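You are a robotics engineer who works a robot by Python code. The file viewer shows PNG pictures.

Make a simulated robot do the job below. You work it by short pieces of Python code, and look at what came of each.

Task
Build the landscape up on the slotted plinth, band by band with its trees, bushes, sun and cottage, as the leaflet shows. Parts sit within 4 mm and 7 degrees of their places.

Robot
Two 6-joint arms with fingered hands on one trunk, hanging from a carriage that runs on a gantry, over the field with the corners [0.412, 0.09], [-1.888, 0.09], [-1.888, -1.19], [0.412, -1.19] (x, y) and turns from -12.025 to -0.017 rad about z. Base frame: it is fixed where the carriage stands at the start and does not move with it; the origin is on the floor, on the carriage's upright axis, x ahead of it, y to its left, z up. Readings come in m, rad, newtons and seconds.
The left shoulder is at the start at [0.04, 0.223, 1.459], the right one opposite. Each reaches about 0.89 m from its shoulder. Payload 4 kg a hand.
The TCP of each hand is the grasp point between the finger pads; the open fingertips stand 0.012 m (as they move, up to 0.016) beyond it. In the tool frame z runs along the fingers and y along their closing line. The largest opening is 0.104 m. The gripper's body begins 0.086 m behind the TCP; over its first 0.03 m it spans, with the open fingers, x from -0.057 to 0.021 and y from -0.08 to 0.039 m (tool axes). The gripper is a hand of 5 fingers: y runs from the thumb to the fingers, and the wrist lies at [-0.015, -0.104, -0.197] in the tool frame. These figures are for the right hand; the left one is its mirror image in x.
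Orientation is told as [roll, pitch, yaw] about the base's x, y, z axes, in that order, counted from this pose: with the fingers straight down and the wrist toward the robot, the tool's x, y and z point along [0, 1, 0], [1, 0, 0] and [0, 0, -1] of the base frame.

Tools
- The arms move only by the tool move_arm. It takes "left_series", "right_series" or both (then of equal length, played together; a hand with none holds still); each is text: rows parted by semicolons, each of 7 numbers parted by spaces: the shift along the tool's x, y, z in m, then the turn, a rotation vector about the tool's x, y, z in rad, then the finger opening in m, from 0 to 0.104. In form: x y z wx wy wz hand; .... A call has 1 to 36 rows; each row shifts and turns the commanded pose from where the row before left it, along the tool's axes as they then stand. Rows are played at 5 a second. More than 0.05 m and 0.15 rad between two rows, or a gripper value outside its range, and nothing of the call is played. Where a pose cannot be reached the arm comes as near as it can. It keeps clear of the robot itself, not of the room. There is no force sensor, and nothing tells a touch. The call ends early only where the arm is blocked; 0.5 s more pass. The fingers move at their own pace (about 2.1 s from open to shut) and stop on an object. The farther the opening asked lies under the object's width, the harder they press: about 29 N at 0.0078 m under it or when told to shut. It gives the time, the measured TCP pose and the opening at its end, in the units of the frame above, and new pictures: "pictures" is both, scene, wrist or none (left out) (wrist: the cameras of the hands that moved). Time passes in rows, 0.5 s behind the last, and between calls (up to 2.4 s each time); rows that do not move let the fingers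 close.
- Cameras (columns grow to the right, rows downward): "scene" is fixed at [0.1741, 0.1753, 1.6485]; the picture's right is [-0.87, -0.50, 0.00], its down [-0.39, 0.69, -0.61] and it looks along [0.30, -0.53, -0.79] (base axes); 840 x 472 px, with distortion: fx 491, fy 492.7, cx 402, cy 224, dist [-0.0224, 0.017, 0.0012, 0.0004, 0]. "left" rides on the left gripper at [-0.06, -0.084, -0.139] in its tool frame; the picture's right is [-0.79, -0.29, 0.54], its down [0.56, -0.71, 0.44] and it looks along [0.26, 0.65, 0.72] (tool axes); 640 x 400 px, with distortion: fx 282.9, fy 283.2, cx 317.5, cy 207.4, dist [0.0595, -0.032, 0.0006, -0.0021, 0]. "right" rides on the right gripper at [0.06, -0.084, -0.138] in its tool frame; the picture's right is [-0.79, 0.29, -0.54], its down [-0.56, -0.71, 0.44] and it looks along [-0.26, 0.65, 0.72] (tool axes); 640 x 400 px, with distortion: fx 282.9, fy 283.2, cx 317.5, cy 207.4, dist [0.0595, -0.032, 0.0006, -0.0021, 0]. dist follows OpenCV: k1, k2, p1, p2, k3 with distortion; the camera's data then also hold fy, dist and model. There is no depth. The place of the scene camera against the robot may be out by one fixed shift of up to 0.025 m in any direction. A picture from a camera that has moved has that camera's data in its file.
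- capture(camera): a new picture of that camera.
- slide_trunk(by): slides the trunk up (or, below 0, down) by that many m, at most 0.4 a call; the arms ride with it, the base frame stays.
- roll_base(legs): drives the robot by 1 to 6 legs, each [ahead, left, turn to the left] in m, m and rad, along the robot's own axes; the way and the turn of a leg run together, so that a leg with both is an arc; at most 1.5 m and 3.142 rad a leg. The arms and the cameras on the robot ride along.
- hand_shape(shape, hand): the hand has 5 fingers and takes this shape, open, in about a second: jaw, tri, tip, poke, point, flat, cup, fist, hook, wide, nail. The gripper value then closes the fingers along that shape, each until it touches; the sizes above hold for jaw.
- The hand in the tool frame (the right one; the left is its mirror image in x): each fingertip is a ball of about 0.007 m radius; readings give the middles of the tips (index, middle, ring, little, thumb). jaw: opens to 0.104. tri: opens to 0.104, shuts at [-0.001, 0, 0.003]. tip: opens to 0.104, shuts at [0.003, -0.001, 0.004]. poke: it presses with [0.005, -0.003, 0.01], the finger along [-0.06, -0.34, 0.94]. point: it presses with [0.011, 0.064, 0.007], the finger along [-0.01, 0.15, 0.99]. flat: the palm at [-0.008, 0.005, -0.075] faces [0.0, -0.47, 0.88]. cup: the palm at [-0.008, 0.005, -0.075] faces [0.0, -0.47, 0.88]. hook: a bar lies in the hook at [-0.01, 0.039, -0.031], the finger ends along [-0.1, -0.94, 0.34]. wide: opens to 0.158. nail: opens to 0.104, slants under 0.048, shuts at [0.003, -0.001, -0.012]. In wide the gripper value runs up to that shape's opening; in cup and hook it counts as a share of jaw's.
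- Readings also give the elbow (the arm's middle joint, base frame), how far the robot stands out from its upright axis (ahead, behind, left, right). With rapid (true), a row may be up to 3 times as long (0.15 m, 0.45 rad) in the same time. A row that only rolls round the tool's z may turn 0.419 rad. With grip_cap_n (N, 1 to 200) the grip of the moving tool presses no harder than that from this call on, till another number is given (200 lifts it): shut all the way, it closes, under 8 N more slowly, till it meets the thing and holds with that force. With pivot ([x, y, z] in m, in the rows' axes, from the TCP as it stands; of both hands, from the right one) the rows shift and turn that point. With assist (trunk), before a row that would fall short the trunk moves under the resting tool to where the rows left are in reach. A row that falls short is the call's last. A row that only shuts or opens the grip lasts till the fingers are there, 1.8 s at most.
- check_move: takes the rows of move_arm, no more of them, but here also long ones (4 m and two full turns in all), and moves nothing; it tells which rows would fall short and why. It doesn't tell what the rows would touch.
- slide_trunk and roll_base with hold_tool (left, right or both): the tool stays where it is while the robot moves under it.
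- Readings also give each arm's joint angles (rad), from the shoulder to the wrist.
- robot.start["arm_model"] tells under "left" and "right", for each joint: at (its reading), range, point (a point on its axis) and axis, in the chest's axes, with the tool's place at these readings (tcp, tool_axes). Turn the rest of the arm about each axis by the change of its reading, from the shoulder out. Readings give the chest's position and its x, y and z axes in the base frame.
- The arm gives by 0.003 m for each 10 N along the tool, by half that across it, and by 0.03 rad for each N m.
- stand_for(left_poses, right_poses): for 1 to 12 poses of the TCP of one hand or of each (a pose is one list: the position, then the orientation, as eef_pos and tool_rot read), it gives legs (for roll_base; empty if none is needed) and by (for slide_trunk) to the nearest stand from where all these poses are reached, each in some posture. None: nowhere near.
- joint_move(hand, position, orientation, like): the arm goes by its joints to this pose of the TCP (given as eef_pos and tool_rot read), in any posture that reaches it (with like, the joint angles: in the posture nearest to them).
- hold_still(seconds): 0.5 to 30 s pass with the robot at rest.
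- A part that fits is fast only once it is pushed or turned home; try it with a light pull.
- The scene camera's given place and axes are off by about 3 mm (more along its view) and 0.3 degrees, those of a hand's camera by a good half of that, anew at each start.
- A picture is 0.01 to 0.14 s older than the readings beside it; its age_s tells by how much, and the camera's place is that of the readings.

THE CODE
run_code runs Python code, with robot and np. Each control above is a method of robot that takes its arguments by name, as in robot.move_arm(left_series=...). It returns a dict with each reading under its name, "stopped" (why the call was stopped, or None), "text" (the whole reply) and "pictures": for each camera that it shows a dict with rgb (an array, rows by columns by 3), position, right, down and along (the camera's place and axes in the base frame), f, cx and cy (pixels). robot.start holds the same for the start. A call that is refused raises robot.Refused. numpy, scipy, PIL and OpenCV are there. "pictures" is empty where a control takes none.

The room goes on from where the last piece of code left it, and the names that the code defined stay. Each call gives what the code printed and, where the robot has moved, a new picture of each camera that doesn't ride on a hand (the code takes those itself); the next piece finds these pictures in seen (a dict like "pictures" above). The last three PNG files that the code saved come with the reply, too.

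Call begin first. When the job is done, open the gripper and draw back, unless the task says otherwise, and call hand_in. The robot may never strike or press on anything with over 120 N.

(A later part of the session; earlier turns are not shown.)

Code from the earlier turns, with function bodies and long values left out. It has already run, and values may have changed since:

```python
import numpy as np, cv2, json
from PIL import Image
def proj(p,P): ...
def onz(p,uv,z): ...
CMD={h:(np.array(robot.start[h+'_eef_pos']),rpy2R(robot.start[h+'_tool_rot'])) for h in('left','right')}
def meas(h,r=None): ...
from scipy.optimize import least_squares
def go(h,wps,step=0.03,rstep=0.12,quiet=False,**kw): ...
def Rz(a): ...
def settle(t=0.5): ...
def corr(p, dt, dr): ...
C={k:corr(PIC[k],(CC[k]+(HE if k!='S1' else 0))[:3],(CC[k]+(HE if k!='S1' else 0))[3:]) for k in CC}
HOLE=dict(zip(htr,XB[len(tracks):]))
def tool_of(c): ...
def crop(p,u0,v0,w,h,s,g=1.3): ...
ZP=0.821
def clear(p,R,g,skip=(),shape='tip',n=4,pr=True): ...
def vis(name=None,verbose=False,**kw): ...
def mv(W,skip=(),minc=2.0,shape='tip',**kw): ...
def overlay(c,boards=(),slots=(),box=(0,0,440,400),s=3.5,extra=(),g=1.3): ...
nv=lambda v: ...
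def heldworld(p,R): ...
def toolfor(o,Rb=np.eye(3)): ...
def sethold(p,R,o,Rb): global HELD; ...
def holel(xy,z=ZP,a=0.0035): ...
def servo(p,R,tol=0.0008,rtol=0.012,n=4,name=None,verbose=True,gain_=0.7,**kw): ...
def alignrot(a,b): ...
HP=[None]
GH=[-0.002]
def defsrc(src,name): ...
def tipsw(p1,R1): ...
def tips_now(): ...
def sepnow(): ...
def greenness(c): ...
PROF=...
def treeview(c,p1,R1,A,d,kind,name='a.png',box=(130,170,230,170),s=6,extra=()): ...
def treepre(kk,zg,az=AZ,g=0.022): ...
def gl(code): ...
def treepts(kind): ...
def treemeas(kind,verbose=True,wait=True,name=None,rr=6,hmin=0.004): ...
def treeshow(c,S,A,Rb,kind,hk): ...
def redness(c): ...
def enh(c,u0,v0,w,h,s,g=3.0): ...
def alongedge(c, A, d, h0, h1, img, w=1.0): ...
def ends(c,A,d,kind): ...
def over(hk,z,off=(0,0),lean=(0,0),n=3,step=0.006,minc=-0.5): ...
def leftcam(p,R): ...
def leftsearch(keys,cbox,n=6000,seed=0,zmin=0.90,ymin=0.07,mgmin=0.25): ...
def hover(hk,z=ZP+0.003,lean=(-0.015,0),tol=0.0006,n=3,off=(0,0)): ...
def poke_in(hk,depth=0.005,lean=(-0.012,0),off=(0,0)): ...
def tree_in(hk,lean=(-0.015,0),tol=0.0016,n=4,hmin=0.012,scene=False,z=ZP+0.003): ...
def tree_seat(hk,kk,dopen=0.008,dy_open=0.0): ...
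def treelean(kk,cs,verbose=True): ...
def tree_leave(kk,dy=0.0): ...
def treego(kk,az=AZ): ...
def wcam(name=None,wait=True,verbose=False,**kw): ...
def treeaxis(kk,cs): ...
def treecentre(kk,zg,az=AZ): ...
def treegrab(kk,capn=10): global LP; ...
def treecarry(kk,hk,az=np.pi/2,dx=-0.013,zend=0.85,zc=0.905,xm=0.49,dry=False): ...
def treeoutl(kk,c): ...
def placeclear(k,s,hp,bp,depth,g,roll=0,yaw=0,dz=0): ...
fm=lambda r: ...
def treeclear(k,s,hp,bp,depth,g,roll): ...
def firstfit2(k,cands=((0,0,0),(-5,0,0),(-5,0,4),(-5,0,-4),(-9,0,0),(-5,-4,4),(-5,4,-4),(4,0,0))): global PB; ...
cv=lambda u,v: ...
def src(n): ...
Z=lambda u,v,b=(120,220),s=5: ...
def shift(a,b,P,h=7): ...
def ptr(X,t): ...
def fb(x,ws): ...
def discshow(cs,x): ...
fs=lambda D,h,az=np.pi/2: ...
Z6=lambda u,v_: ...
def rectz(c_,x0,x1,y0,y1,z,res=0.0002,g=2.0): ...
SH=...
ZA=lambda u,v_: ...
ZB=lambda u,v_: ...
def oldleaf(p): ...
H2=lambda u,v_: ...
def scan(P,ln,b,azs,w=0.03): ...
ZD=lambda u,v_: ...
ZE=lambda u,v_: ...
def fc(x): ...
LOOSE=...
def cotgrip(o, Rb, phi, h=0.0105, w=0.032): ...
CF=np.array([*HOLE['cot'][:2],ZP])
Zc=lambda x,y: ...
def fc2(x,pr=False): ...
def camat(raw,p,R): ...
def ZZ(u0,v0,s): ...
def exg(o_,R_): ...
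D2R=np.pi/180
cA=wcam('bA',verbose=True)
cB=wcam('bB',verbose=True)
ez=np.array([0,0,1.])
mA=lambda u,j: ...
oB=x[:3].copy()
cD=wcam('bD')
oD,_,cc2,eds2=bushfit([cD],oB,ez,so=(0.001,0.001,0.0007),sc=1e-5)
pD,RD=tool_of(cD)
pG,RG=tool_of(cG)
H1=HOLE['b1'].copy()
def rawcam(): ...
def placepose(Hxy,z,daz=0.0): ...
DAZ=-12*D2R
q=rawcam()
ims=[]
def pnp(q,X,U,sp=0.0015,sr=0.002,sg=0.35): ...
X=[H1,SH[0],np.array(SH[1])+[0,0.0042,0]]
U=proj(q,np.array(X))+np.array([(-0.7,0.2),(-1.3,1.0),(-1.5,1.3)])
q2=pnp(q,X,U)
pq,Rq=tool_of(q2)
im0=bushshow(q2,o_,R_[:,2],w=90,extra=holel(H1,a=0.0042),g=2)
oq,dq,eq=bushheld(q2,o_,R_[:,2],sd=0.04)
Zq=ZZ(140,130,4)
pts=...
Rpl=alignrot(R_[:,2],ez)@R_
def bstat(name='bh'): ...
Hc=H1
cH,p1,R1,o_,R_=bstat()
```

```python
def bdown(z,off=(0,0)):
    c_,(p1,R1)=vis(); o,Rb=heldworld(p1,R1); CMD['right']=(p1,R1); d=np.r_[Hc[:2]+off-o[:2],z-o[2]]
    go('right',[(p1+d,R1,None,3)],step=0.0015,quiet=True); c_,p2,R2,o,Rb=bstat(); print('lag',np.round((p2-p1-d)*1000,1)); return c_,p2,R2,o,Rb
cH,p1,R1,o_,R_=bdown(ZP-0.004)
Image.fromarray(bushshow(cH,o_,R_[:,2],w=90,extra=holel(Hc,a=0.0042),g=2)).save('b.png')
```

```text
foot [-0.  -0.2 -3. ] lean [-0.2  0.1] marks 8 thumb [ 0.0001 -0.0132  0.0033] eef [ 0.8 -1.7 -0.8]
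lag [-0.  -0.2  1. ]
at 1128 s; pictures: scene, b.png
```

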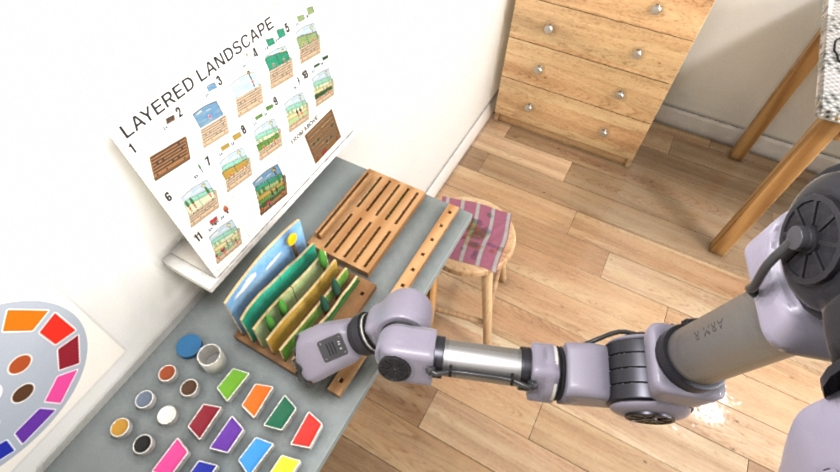

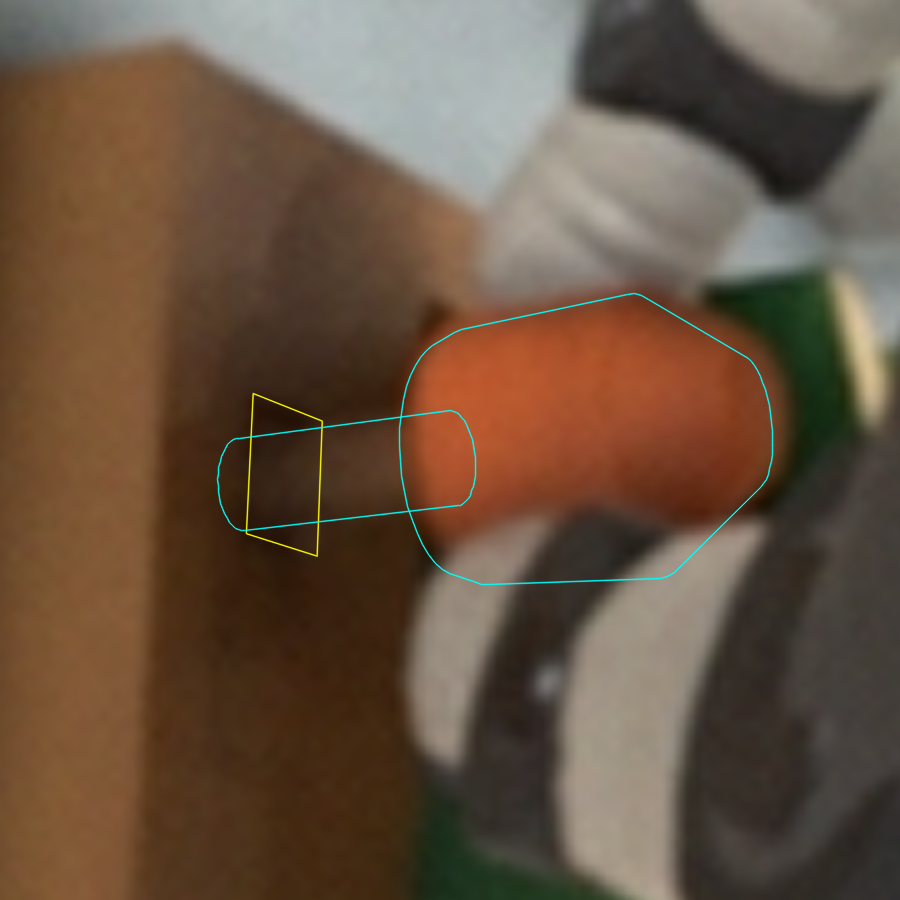

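```python
cH0=cH
cH,p1,R1,o_,R_=bdown(ZP-0.0062,off=(0,-0.0003))
Image.fromarray(np.hstack([crop(cH0,250,235,90,70,10,g=3),crop(cH,250,235,90,70,10,g=3)])).save('c.png')
Image.fromarray(bushshow(cH,o_,R_[:,2],w=90,extra=holel(Hc,a=0.0042),g=2)).save('b.png')
```

```text
foot [ 0.7  0.5 -4.6] lean [-0.2  0. ] marks 8 thumb [-0.0005 -0.0126  0.0028] eef [ 0.4 -1.3 -0.6]
lag [0.7 0.7 1.6]
at 1130 s; pictures: scene, c.png, b.png
```

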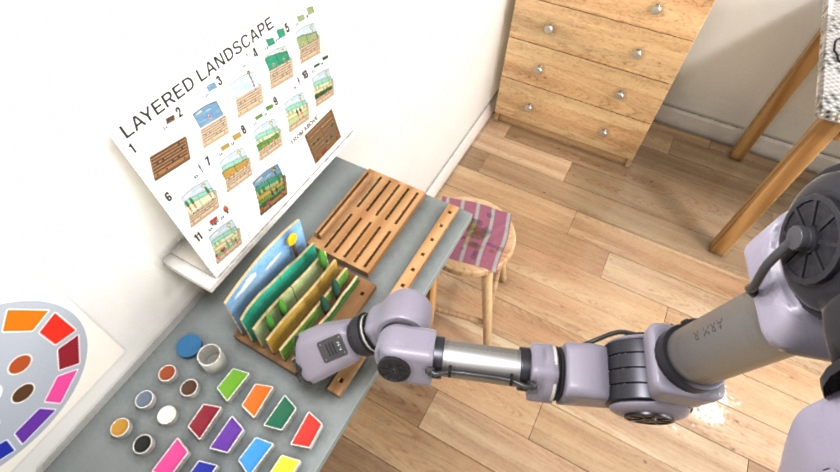

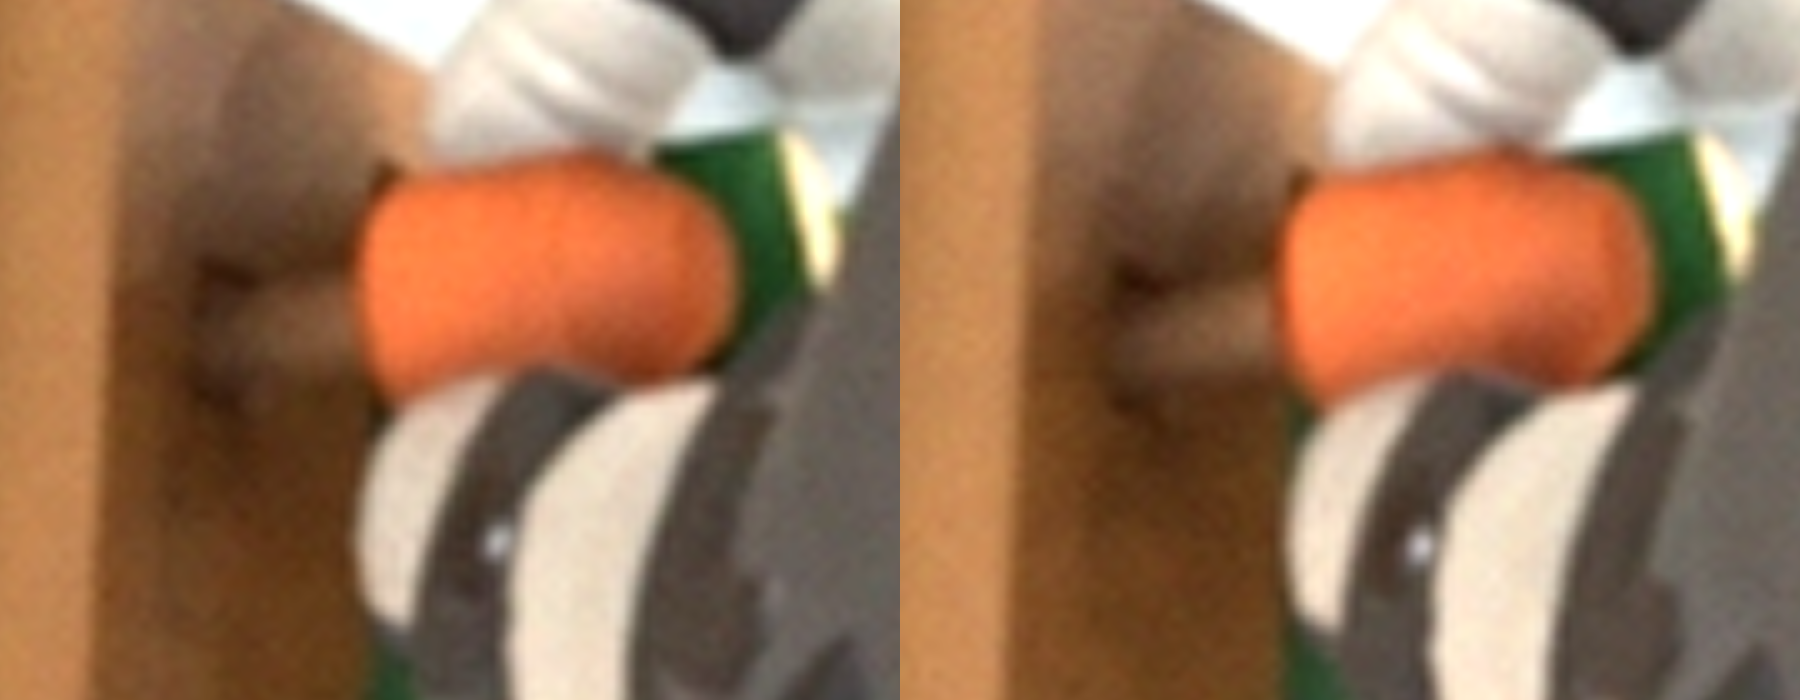

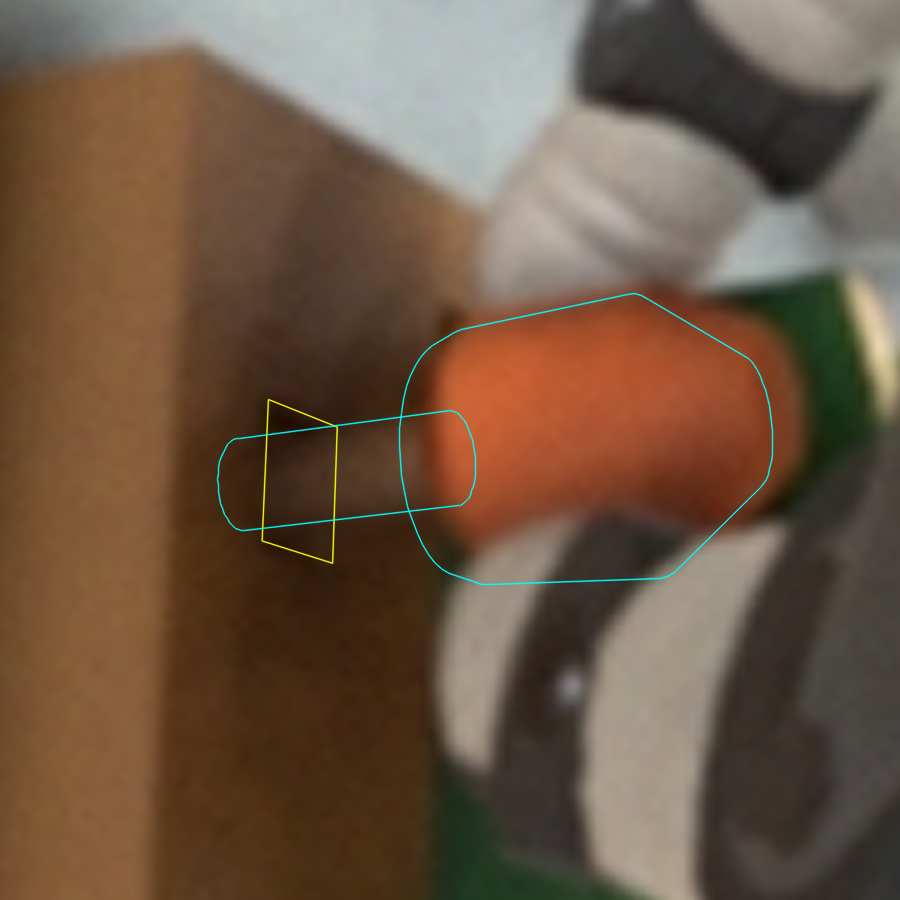

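```python
cStall=cH
CMD['right']=(p1,R1)
go('right',[(p1+[0,0,0.006],R1,None,2)],step=0.002,quiet=True)
cL1,p1,R1,o_,R_=bstat()
go('right',[(CMD['right'][0]+[0,0,0.0125],R1,None,3)],step=0.004,quiet=True)
cL2,p1,R1,o_,R_=bstat(); print(tips_now()[[0,4]],sepnow())
Image.fromarray(np.hstack([bushshow(cL1,*[(lambda t:(t[0],t[1][:,2]))(heldworld(*tool_of(cL1)))][0],w=90,extra=holel(Hc,a=0.0042),g=2.5),bushshow(cL2,o_,R_[:,2],w=90,extra=[tipsw(p1,R1)],g=2)])).save('b.png')
```

```text
foot [-0.7 -0.5 -1.2] lean [-0.1  0.1] marks 8 thumb [ 0.0011 -0.0131  0.0018] eef [ 0.2 -1.9 -0.8]
foot [-1.3 -1.3 11.5] lean [-0.1 -0. ] marks 8 thumb [-0.0001 -0.0124  0.0024] eef [-0.5 -1.  -0.6]
[[ 0.006   0.0107  0.0032]
 [-0.0001 -0.0124  0.0024]] 0.02390522955338434
at 1133 s; pictures: scene, b.png
```

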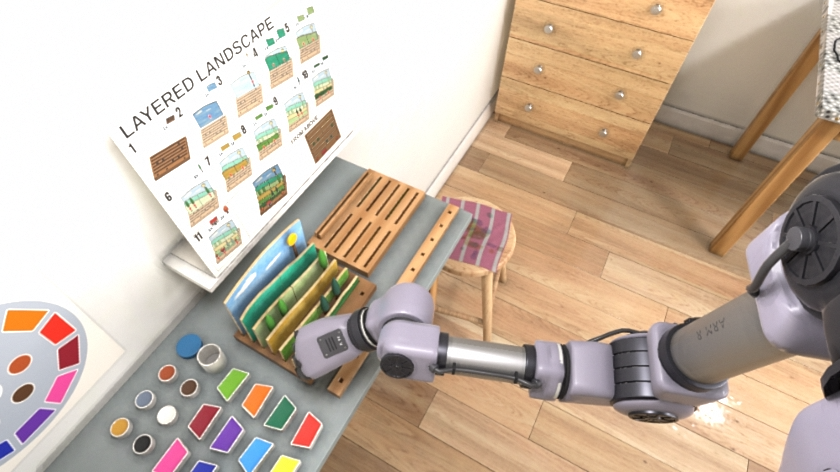

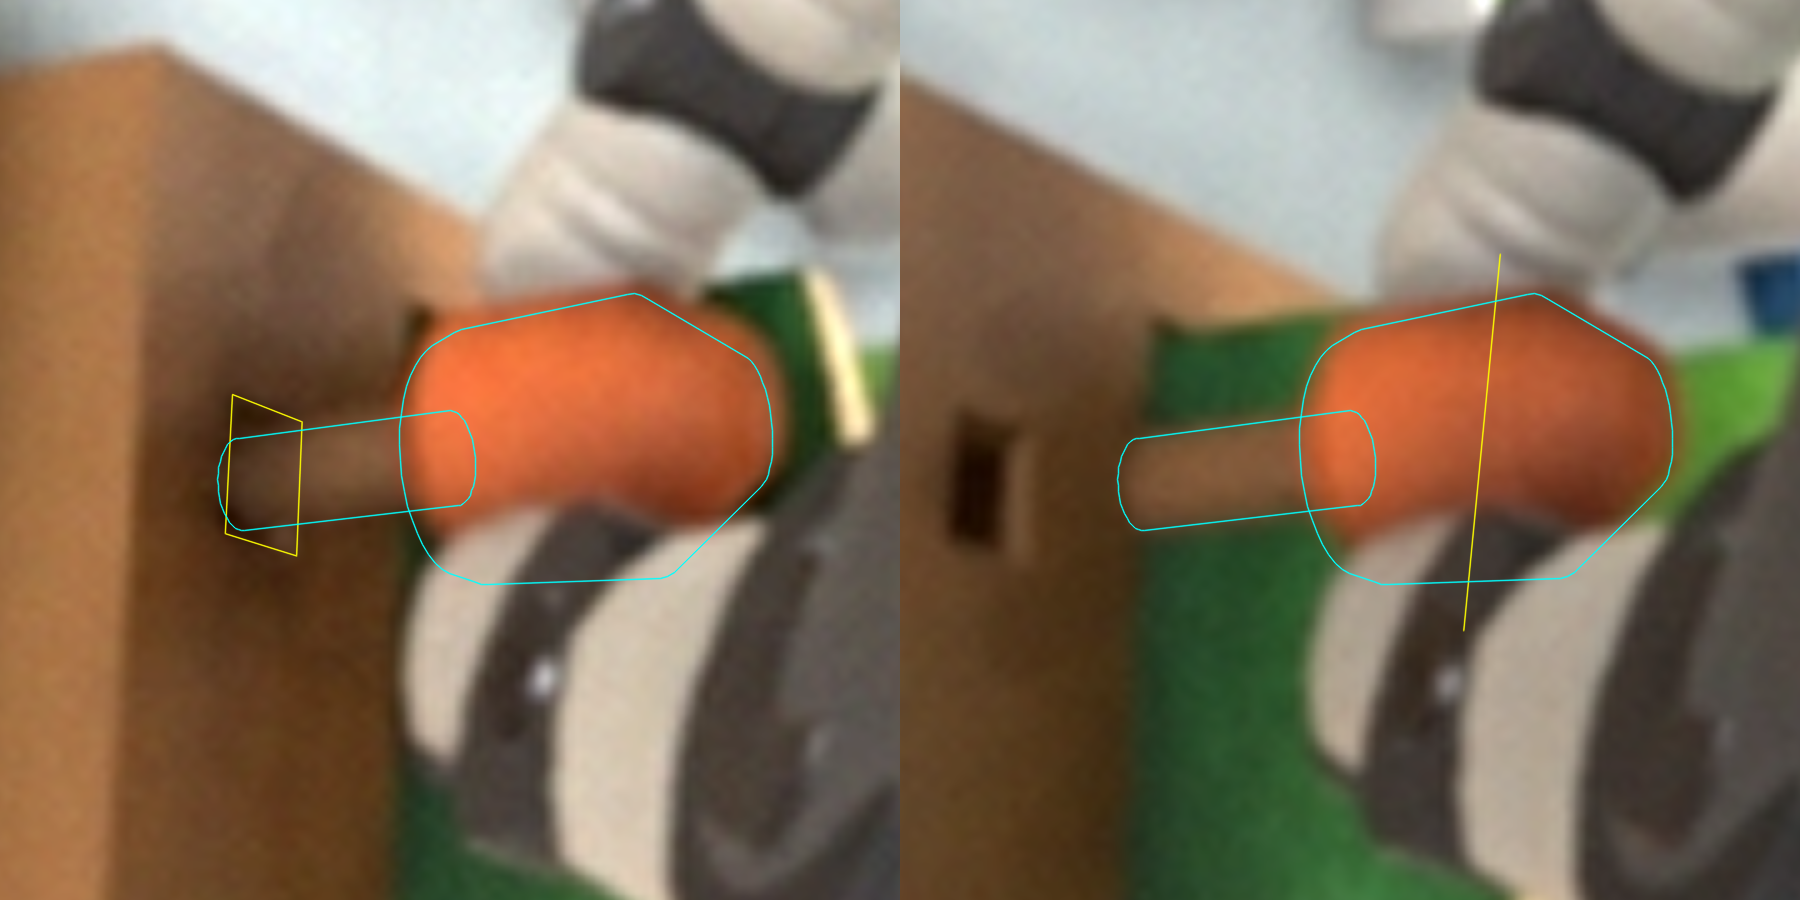

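```python
ims=[]
for cq in (cD,):
  for s in [HOLE['b2']]+SH[::-1]+[H1]:
    u=proj(cq,s)[0]; ims.append(overlay(cq,box=(int(u[0])-14,int(u[1])-14,28,28),s=14,extra=holel(s,z=s[2],a=0.0042),g=1.8)); print(u)
row1=np.hstack(ims); ims=[]
for cq in (cB,):
  for s in [HOLE['b2']]+SH[::-1]+[H1]:
    u=proj(cq,s)[0]; ims.append(overlay(cq,box=(int(u[0])-14,int(u[1])-14,28,28),s=14,extra=holel(s,z=s[2],a=0.0042),g=1.8)); print(u)
row2=np.hstack(ims); ims=[]
for cq in (cA,):
  for s in [HOLE['b2']]+SH[::-1]+[H1]:
    u=proj(cq,s)[0]; ims.append(overlay(cq,box=(int(u[0])-14,int(u[1])-14,28,28),s=14,extra=holel(s,z=s[2],a=0.0042),g=1.8)); print(u)
Image.fromarray(np.vstack([row1,row2,np.hstack(ims)])).save('b.png'); print(PROF,GH)
```

```text
[341.7901 342.794 ]
[312.2487 232.1456]
[315.415  185.1185]
[318.4249 141.3954]
[341.9953 175.2503]
[305.625  346.4353]
[276.6344 244.6404]
[282.4751 199.3311]
[287.98   156.6325]
[314.5753 186.2055]
[308.8294 207.6978]
[225.38   247.0375]
[156.4055 228.5045]
[ 52.6127 200.1807]
[ 90.3993 120.775 ]
{'t': (array([0.805 , 0.847 , 0.849 , 0.857 , 0.865 , 0.878 , 0.887 , 0.893 , 0.899 , 0.906 , 0.9085]), array([0.003 , 0.003 , 0.0045, 0.0068, 0.0073, 0.0073, 0.0062, 0.0053, 0.004 , 0.002 , 0.0005])), 'd': (array([0.805, 0.834, 0.836, 0.84 , 0.846, 0.857, 0.863, 0.869, 0.875, 0.881, 0.886]), array([0.003 , 0.003 , 0.0055, 0.007 , 0.0072, 0.0064, 0.0058, 0.005 , 0.0037, 0.002 , 0.0005]))} [-0.002]
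at 1133 s; pictures: b.png
```

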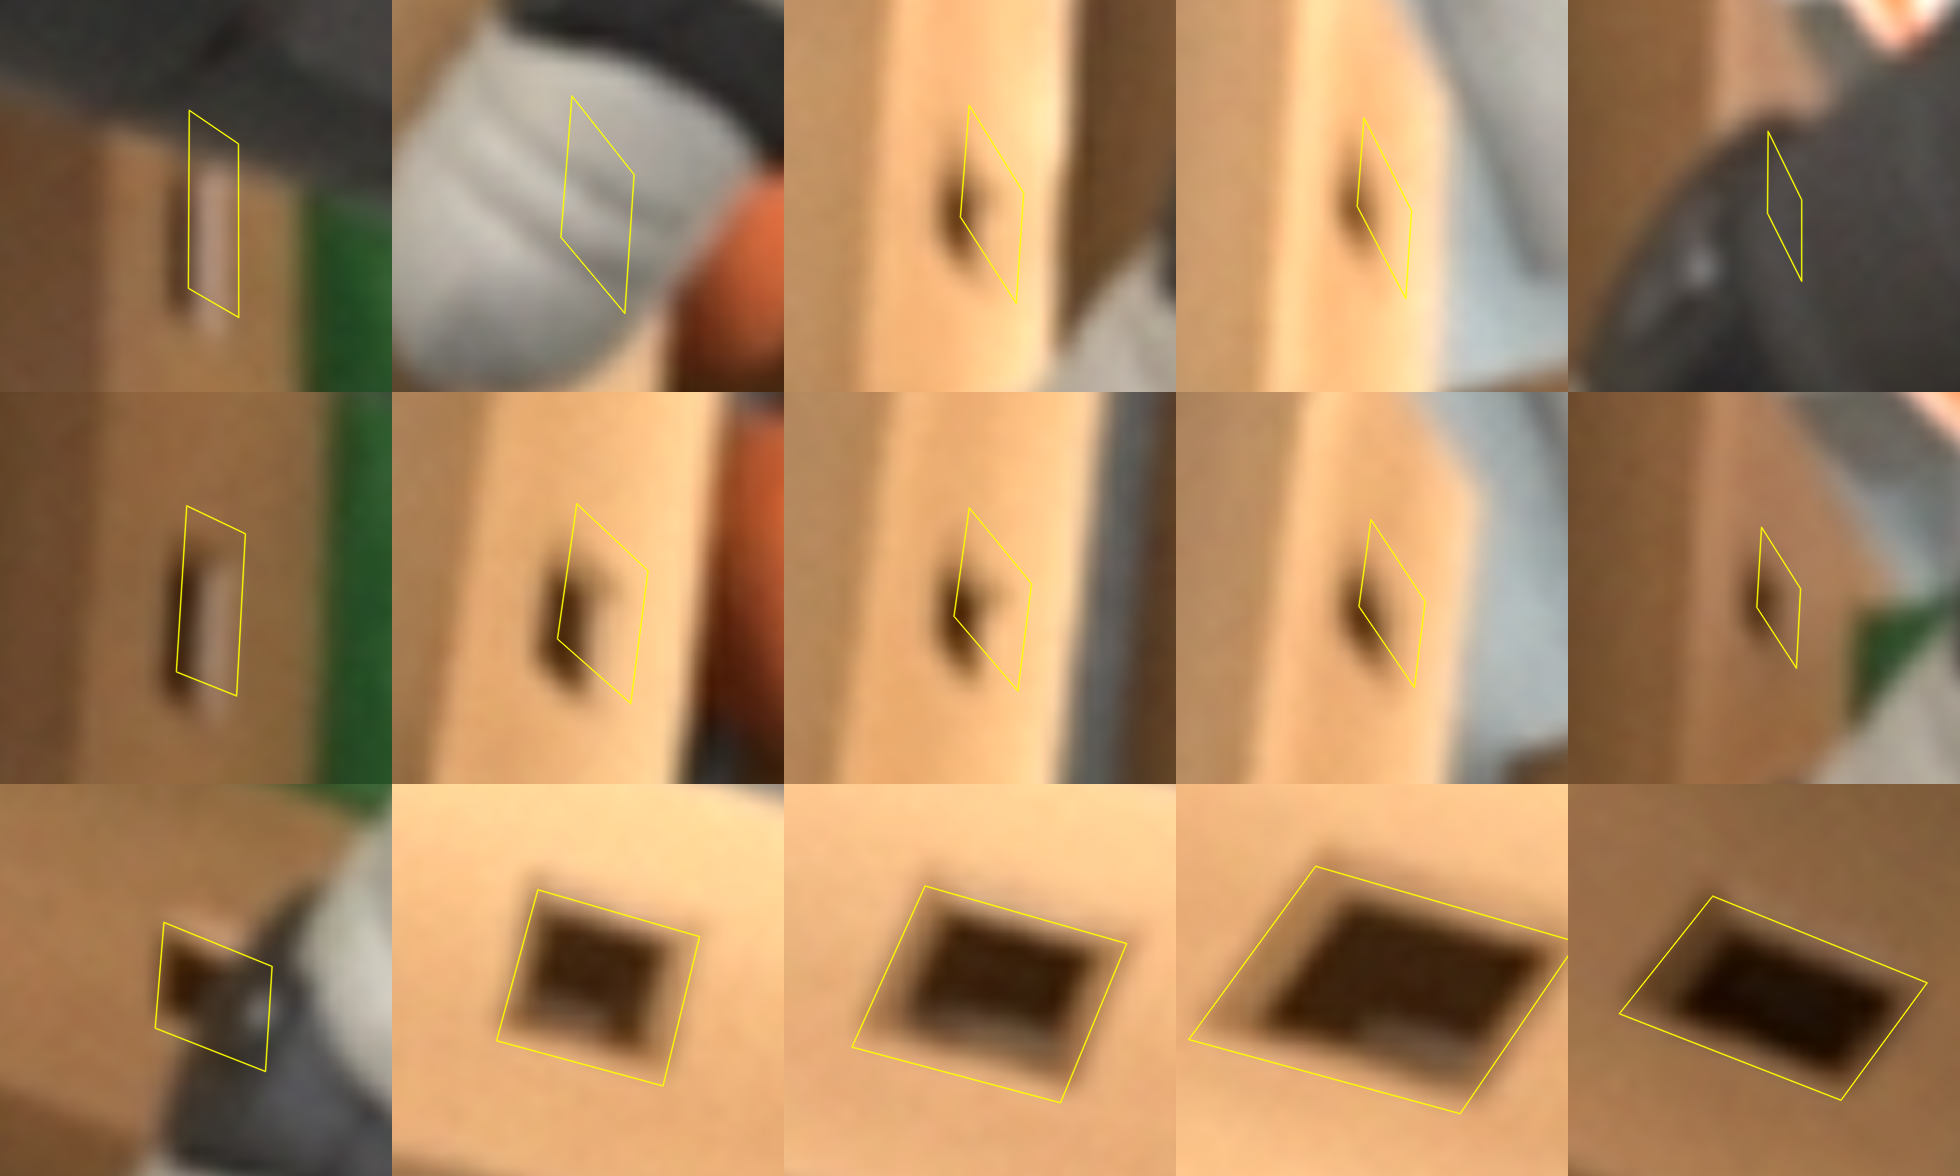

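```python
def pnpo(q,d,**kw):
    X=np.array([x for x,_ in d]); return pnp(q,X,proj(q,X)+np.array([o for _,o in d]),**kw)
cA2=pnpo(cA,[(SH[2],(0,-0.6)),(SH[1],(0.1,-0.7)),(SH[0],(0.2,-0.9)),(H1,(0.1,-0.2))])
cB2=pnpo(cB,[(HOLE['b2'],(-0.8,1.9)),(SH[2],(-1.4,1.5)),(SH[1],(-1.2,1.2)),(SH[0],(-1.1,1.2)),(H1,(-0.7,0.7))])
cD2=pnpo(cD,[(HOLE['b2'],(-1.1,1.5)),(SH[1],(-1.2,0.8)),(SH[0],(-1.0,0.6))])
oN,_,cc,eds=bushfit([cA2,cB2,cD2],oB+[0,0,0.001],ez,so=(0.004,0.004,0.004),sc=0.0002,masks=[mA,None,None])
pD2,RD2=tool_of(cc[2]); print('tips at D',tipsw(pD2,RD2)[0]*0+0, 'bush in tool frame new',RD2.T@(oN-pD2),'old',RD.T@(oD-pD), 'world diff',(oN-pD2)-(oD-pD))
```

```text
pnp corr [ 0.2  0.5 -0.3  0.2 -0.   0.2] res [-0.06 -0.03 -0.05  0.04  0.06  0.2   0.05 -0.24] tool shift [-0.5 -0.1  0.1] sd [0.4 0.4 0.5]
pnp corr [ 0.8 -1.   0.8  0.3  0.2  0.9] res [-0.21 -0.05  0.18  0.02  0.08  0.02  0.07 -0.21 -0.1   0.2 ] tool shift [0.3 1.3 0.7] sd [0.5 0.5 0.5]
pnp corr [ 0.8 -0.6  0.7  0.3  0.3  0.1] res [-0.02 -0.05  0.07  0.01 -0.01  0.02] tool shift [0.5 1.  0.7] sd [0.5 0.5 0.5]
bushfit o [ 0.3967 -0.1627  0.8006] d [ 0. -0.  1.] cam [-0.  -0.4  0.  -0.  -0.  -0.1 -0.1  0.  -0.1] n [(46, 0), (55, 21), (45, 20)] rms [0.49, 0.37, 0.47]
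tips at D [0. 0. 0.] bush in tool frame new [ 0.0157 -0.0041  0.0217] old [ 0.0154 -0.0035  0.0227] world diff [-0.0009 -0.0005  0.0005]
at 1133 s; pictures: none, as the robot has not moved
```

```python
t_=src('bushedges').replace("if j==1 and (a.sum()>b.sum() or red<0.1): continue","if j==1 and (red<0.1 or (a.sum()>b.sum() and (b[0]-b[1])/(b[0]+b[1]+4)>red-0.12)): continue")
defsrc(t_,'bushedges')
defsrc('''def bushlat(c_,o,d,verbose=True,rng=3.0):
    # fit only what this view can see: two image shifts and the turn about the ray
    v=nv(o+d*0.02-c_['position']); a=nv(np.cross(v,d)); b=np.cross(a,v); x=np.zeros(3); m=tipmask(c_)
    def un(x):
        d_=Rot.from_rotvec(v*x[2]).as_matrix()@d; return o+d*0.02+a*x[0]+b*x[1]-d_*0.02,d_
    for it in range(3):
        ed=bushedges(c_,*un(x),rng=rng if it==0 else 2,mask=m)
        x=least_squares(lambda x:np.r_[bushres(c_,ed,*un(x))/0.5,x[:2]/0.0015,x[2]/0.05],x,x_scale=[1e-3,1e-3,1e-2],loss='soft_l1').x
    if verbose: print('bushlat',np.round(x[:2]*1000,1),round(np.degrees(x[2]),1),'n',sum(j==0 for j,_ in ed),sum(j==1 for j,_ in ed))
    return un(x)+(ed,)''','bushlat')
p1,R1=tool_of(cL2); o_,R_=heldworld(p1,R1); v_=nv(o_+ez*0.015-cL2['position']); print(v_)
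o2,d2,ed=bushlat(cL2,o_-v_*0.0024,R_[:,2]); R2_=alignrot(R_[:,2],d2)@R_; sethold(p1,R1,o2,R2_); CMD['right']=(p1,R1)
T=tipsw(p1,R1); e=(T.mean(0)-o2); print('pinch mid - axis',np.round((e-d2*(e@d2))*1000,1),e@d2,np.degrees(d2[:2]))
im0=bushshow(cL2,o2,d2,ed,w=90,g=2)
Rpl=alignrot(d2,ez)@R2_
cH=servo(*toolfor([Hc[0],Hc[1],ZP+0.003],Rpl),tol=0.0006,n=3,step=0.004)
cH,p1,R1,o_,R_=bstat(); print(sepnow())
Image.fromarray(np.hstack([im0,bushshow(cH,o_,R_[:,2],w=90,extra=holel(Hc,a=0.0042),g=2.5)])).save('b.png')
```

```text
[ 0.8673  0.2131 -0.4498]
bushlat [-0.4  0.4] -1.2 n 35 19
pinch mid - axis [2.  0.5 0. ] 0.02175532476634931 [-0.3408  1.069 ]
 servo 0 err mm [ 0.3 -0.2  0.4] mrad [-5.7  1.1 -1.1]
foot [ 0.2 -0.4  3.3] lean [0.1 0.3] marks 8 thumb [-0.0001 -0.0124  0.0024] eef [ 0.7 -1.7 -0.2]
0.02390522955338434
at 1135 s; pictures: scene, b.png
```

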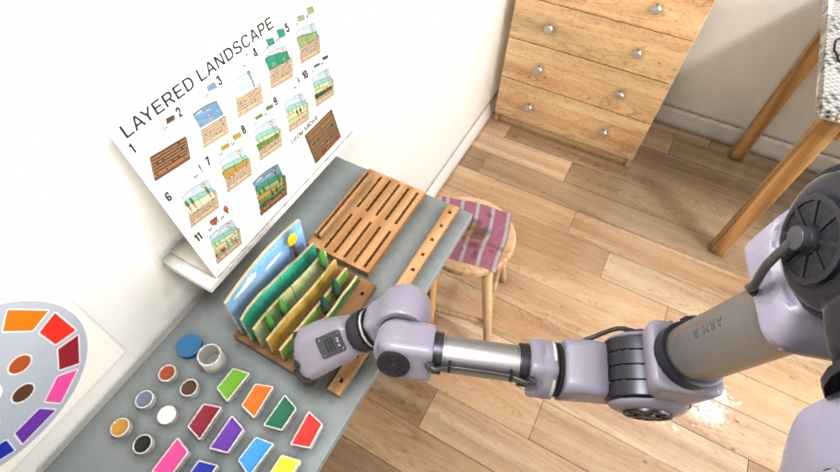

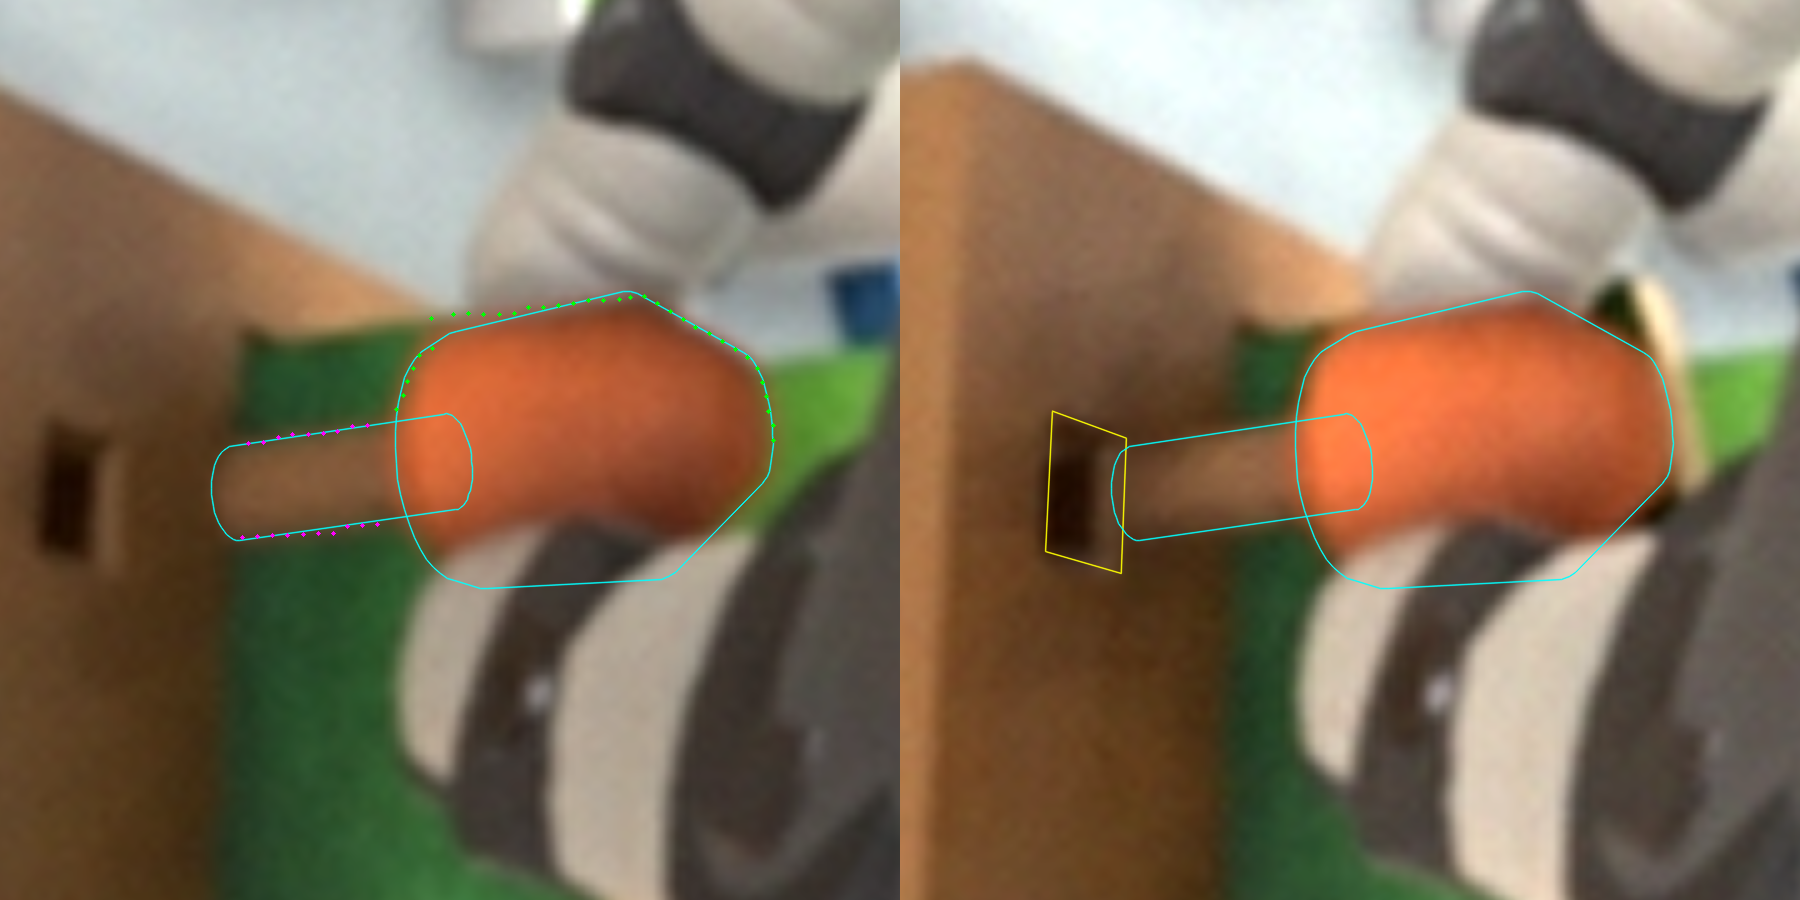

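```python
ims=[]
for z in (-0.001,-0.0035):
    cH,p1,R1,o_,R_=bdown(ZP+z); bushlat(cH,o_,R_[:,2]); ims.append(bushshow(cH,o_,R_[:,2],w=90,extra=holel(Hc,a=0.0042),g=2.5))
Image.fromarray(np.hstack(ims)).save('b.png')
```

```text
foot [ 0.6  1.  -0.9] lean [0.1 0.4] marks 8 thumb [-0.0001 -0.0124  0.0024] eef [ 1.1 -2.3  0.4]
lag [0.6 1.  0.1]
bushlat [-0.3  0.2] 3.6 n 31 4
foot [-0.3  0.4 -3.4] lean [0.1 0.4] marks 8 thumb [-0.0001 -0.0124  0.0024] eef [-0.  -1.5 -0.9]
lag [-0.4  0.4  0.1]
bushlat [-0.3  0.4] 4.2 n 31 3
at 1138 s; pictures: scene, b.png
```

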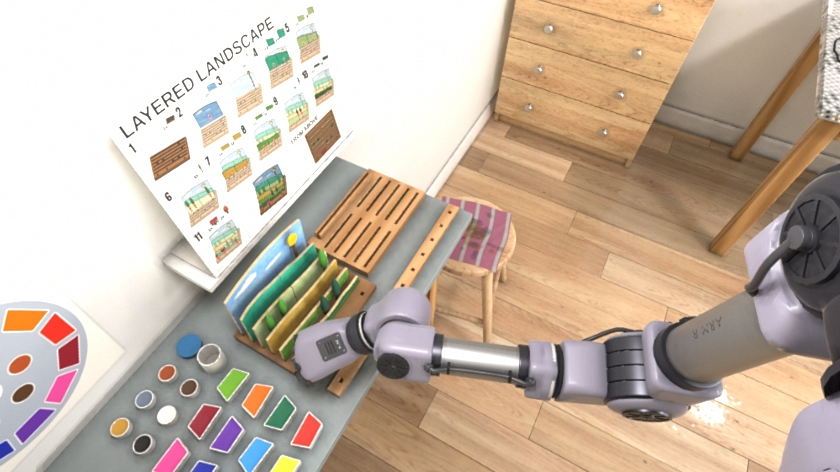

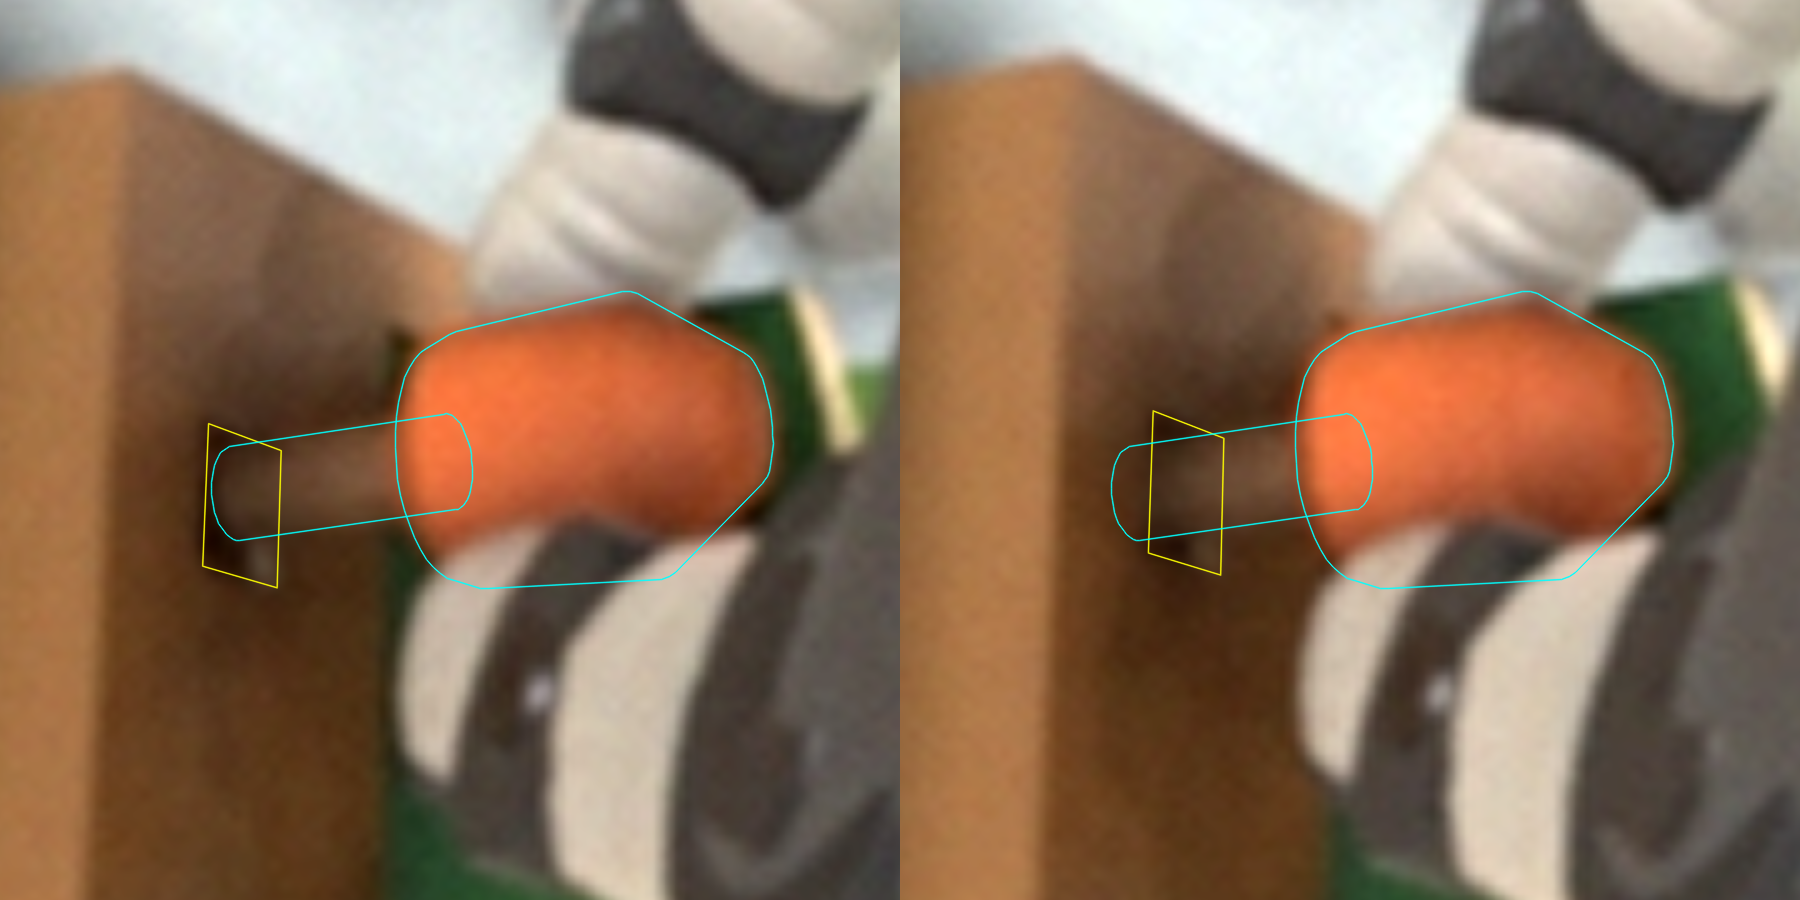

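```python
ims=[]
for z in (-0.007,-0.0108):
    pz=tool_of(cH)[0][2]
    cH,p1,R1,o_,R_=bdown(ZP+z); ims.append(bushshow(cH,o_,R_[:,2],w=90,extra=holel(Hc,a=0.0042),g=2.5))
    if o_[2]>ZP+z+0.0016: print('lagging'); break
Image.fromarray(np.hstack(ims)).save('b.png')
```

```text
foot [ 0.  -0.3 -7. ] lean [0.1 0.5] marks 8 thumb [-0.0001 -0.0124  0.0024] eef [ 1.3 -1.9  0.2]
lag [ 0.  -0.3 -0. ]
foot [ -0.1  -0.3 -11.2] lean [0.  0.5] marks 8 thumb [-0.0001 -0.0124  0.0024] eef [ 0.6 -1.5 -1.3]
lag [-0.1 -0.3 -0.4]
at 1142 s; pictures: scene, b.png
```

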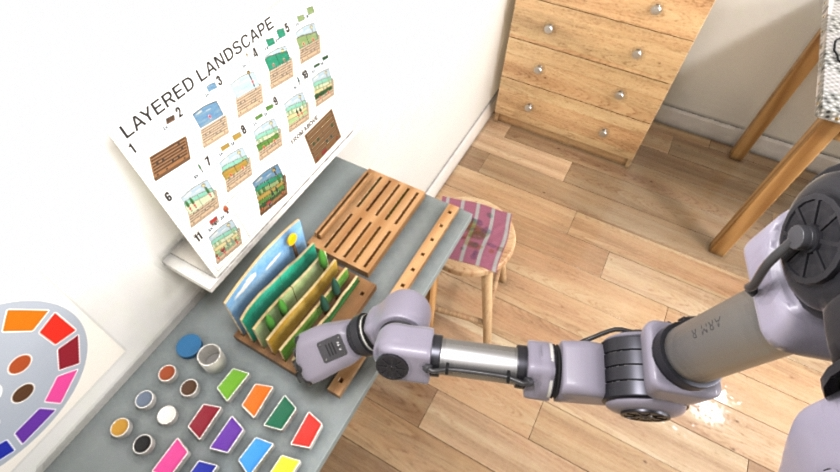

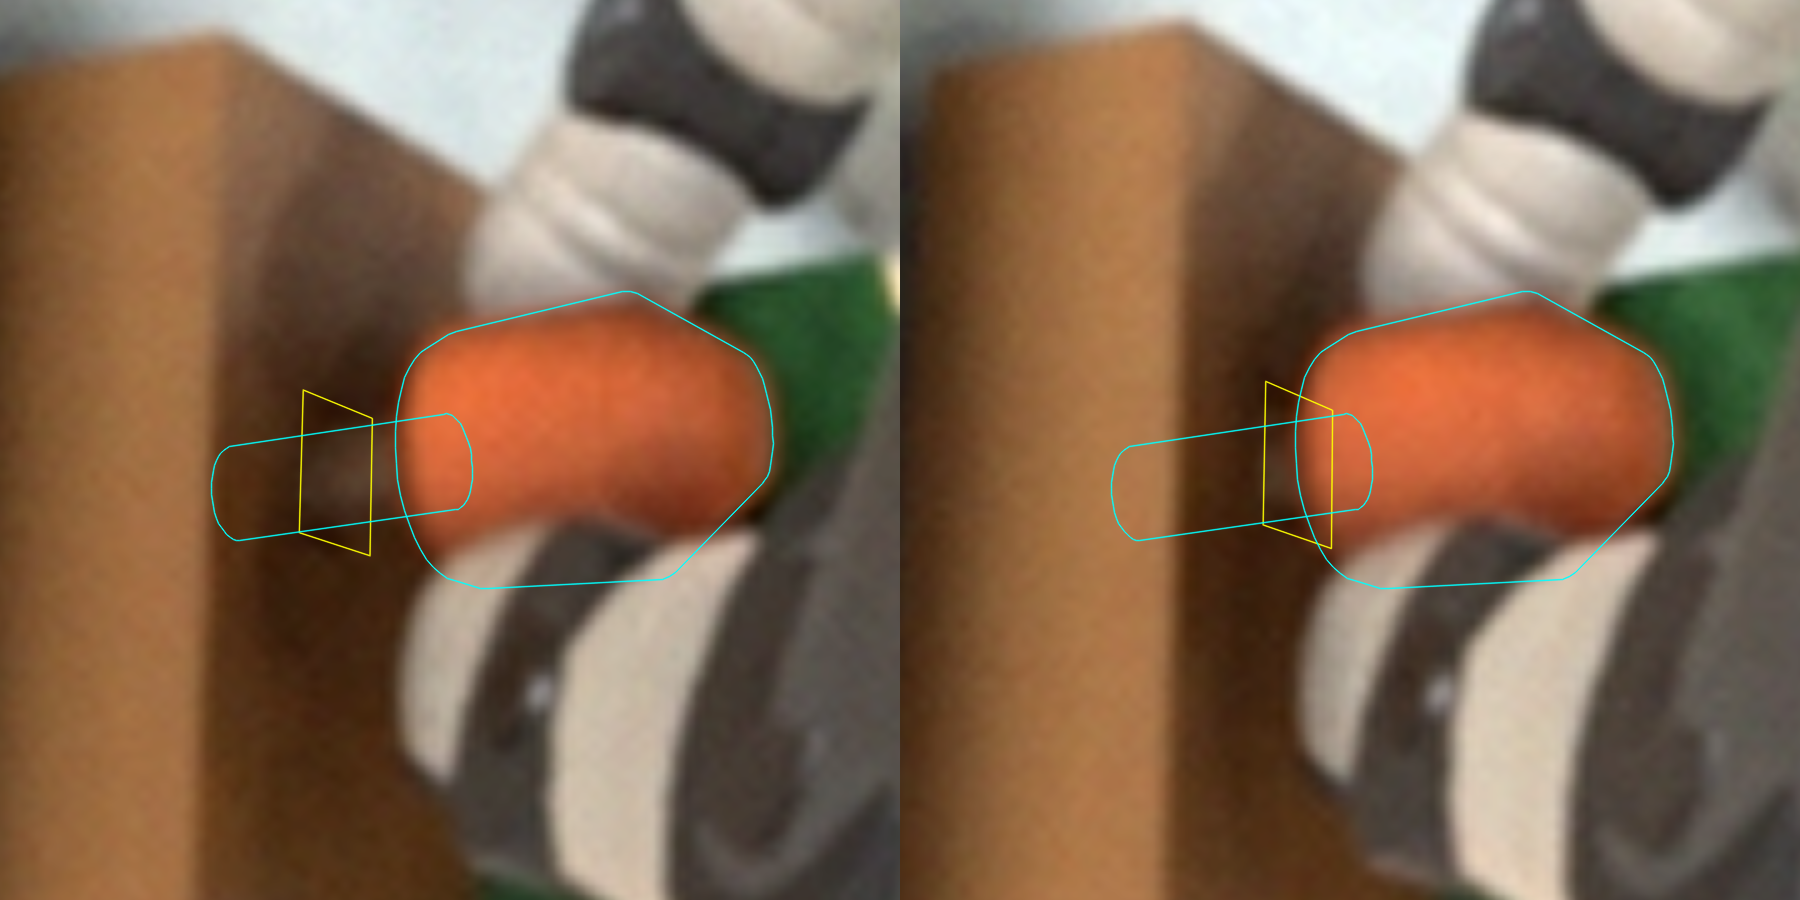

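```python
cH,p1,R1,o_,R_=bdown(ZP-0.0135); print(bushlat(cH,o_,R_[:,2])[0])
im0=bushshow(cH,o_,R_[:,2],w=90,extra=holel(Hc,a=0.0042),g=2.5)
CMD['right']=(CMD['right'][0],CMD['right'][1]); pc_=CMD['right'][0]
go('right',[(pc_+[0,0,0.0005],None,0.014,2),(pc_+[0,0,0.0012],None,0.022,6)],quiet=True); settle(0.6); print(sepnow(),tips_now()[[0,4]])
HP[0]=None
cH,(p1,R1)=vis('b1in'); CMD['right']=(p1,R1)
oI,dI,ed=bushlat(cH,np.array([*Hc[:2],0.809]),ez); print(oI,dI,tipsw(p1,R1)-oI)
LOOSE['bush2']=(np.array([*Hc[:2],0.809]),ez)
Image.fromarray(np.hstack([im0,bushshow(cH,oI,dI,ed,w=90,extra=holel(Hc,a=0.0042),g=2.5)])).save('b.png')
```

```text
foot [ -0.1   0.1 -11.9] lean [0.  0.6] marks 8 thumb [-0.0011 -0.0125  0.0011] eef [ 0.2 -2.8 -0.8]
lag [-0.1  0.2  1.6]
bushlat [0.  0.5] -0.8 n 29 1
[ 0.4771 -0.0266  0.8096]
0.03556711964722474 [[ 0.0069  0.016   0.0044]
 [-0.0017 -0.0185  0.0035]]
bushlat [-0.8  1. ] -1.2 n 43 0
[ 0.4772 -0.026   0.8099] [-0.0047  0.0187  0.9998] [[ 0.0069  0.0177  0.0215]
 [-0.0032 -0.0173  0.0212]]
at 1148 s; pictures: scene, b.png
```

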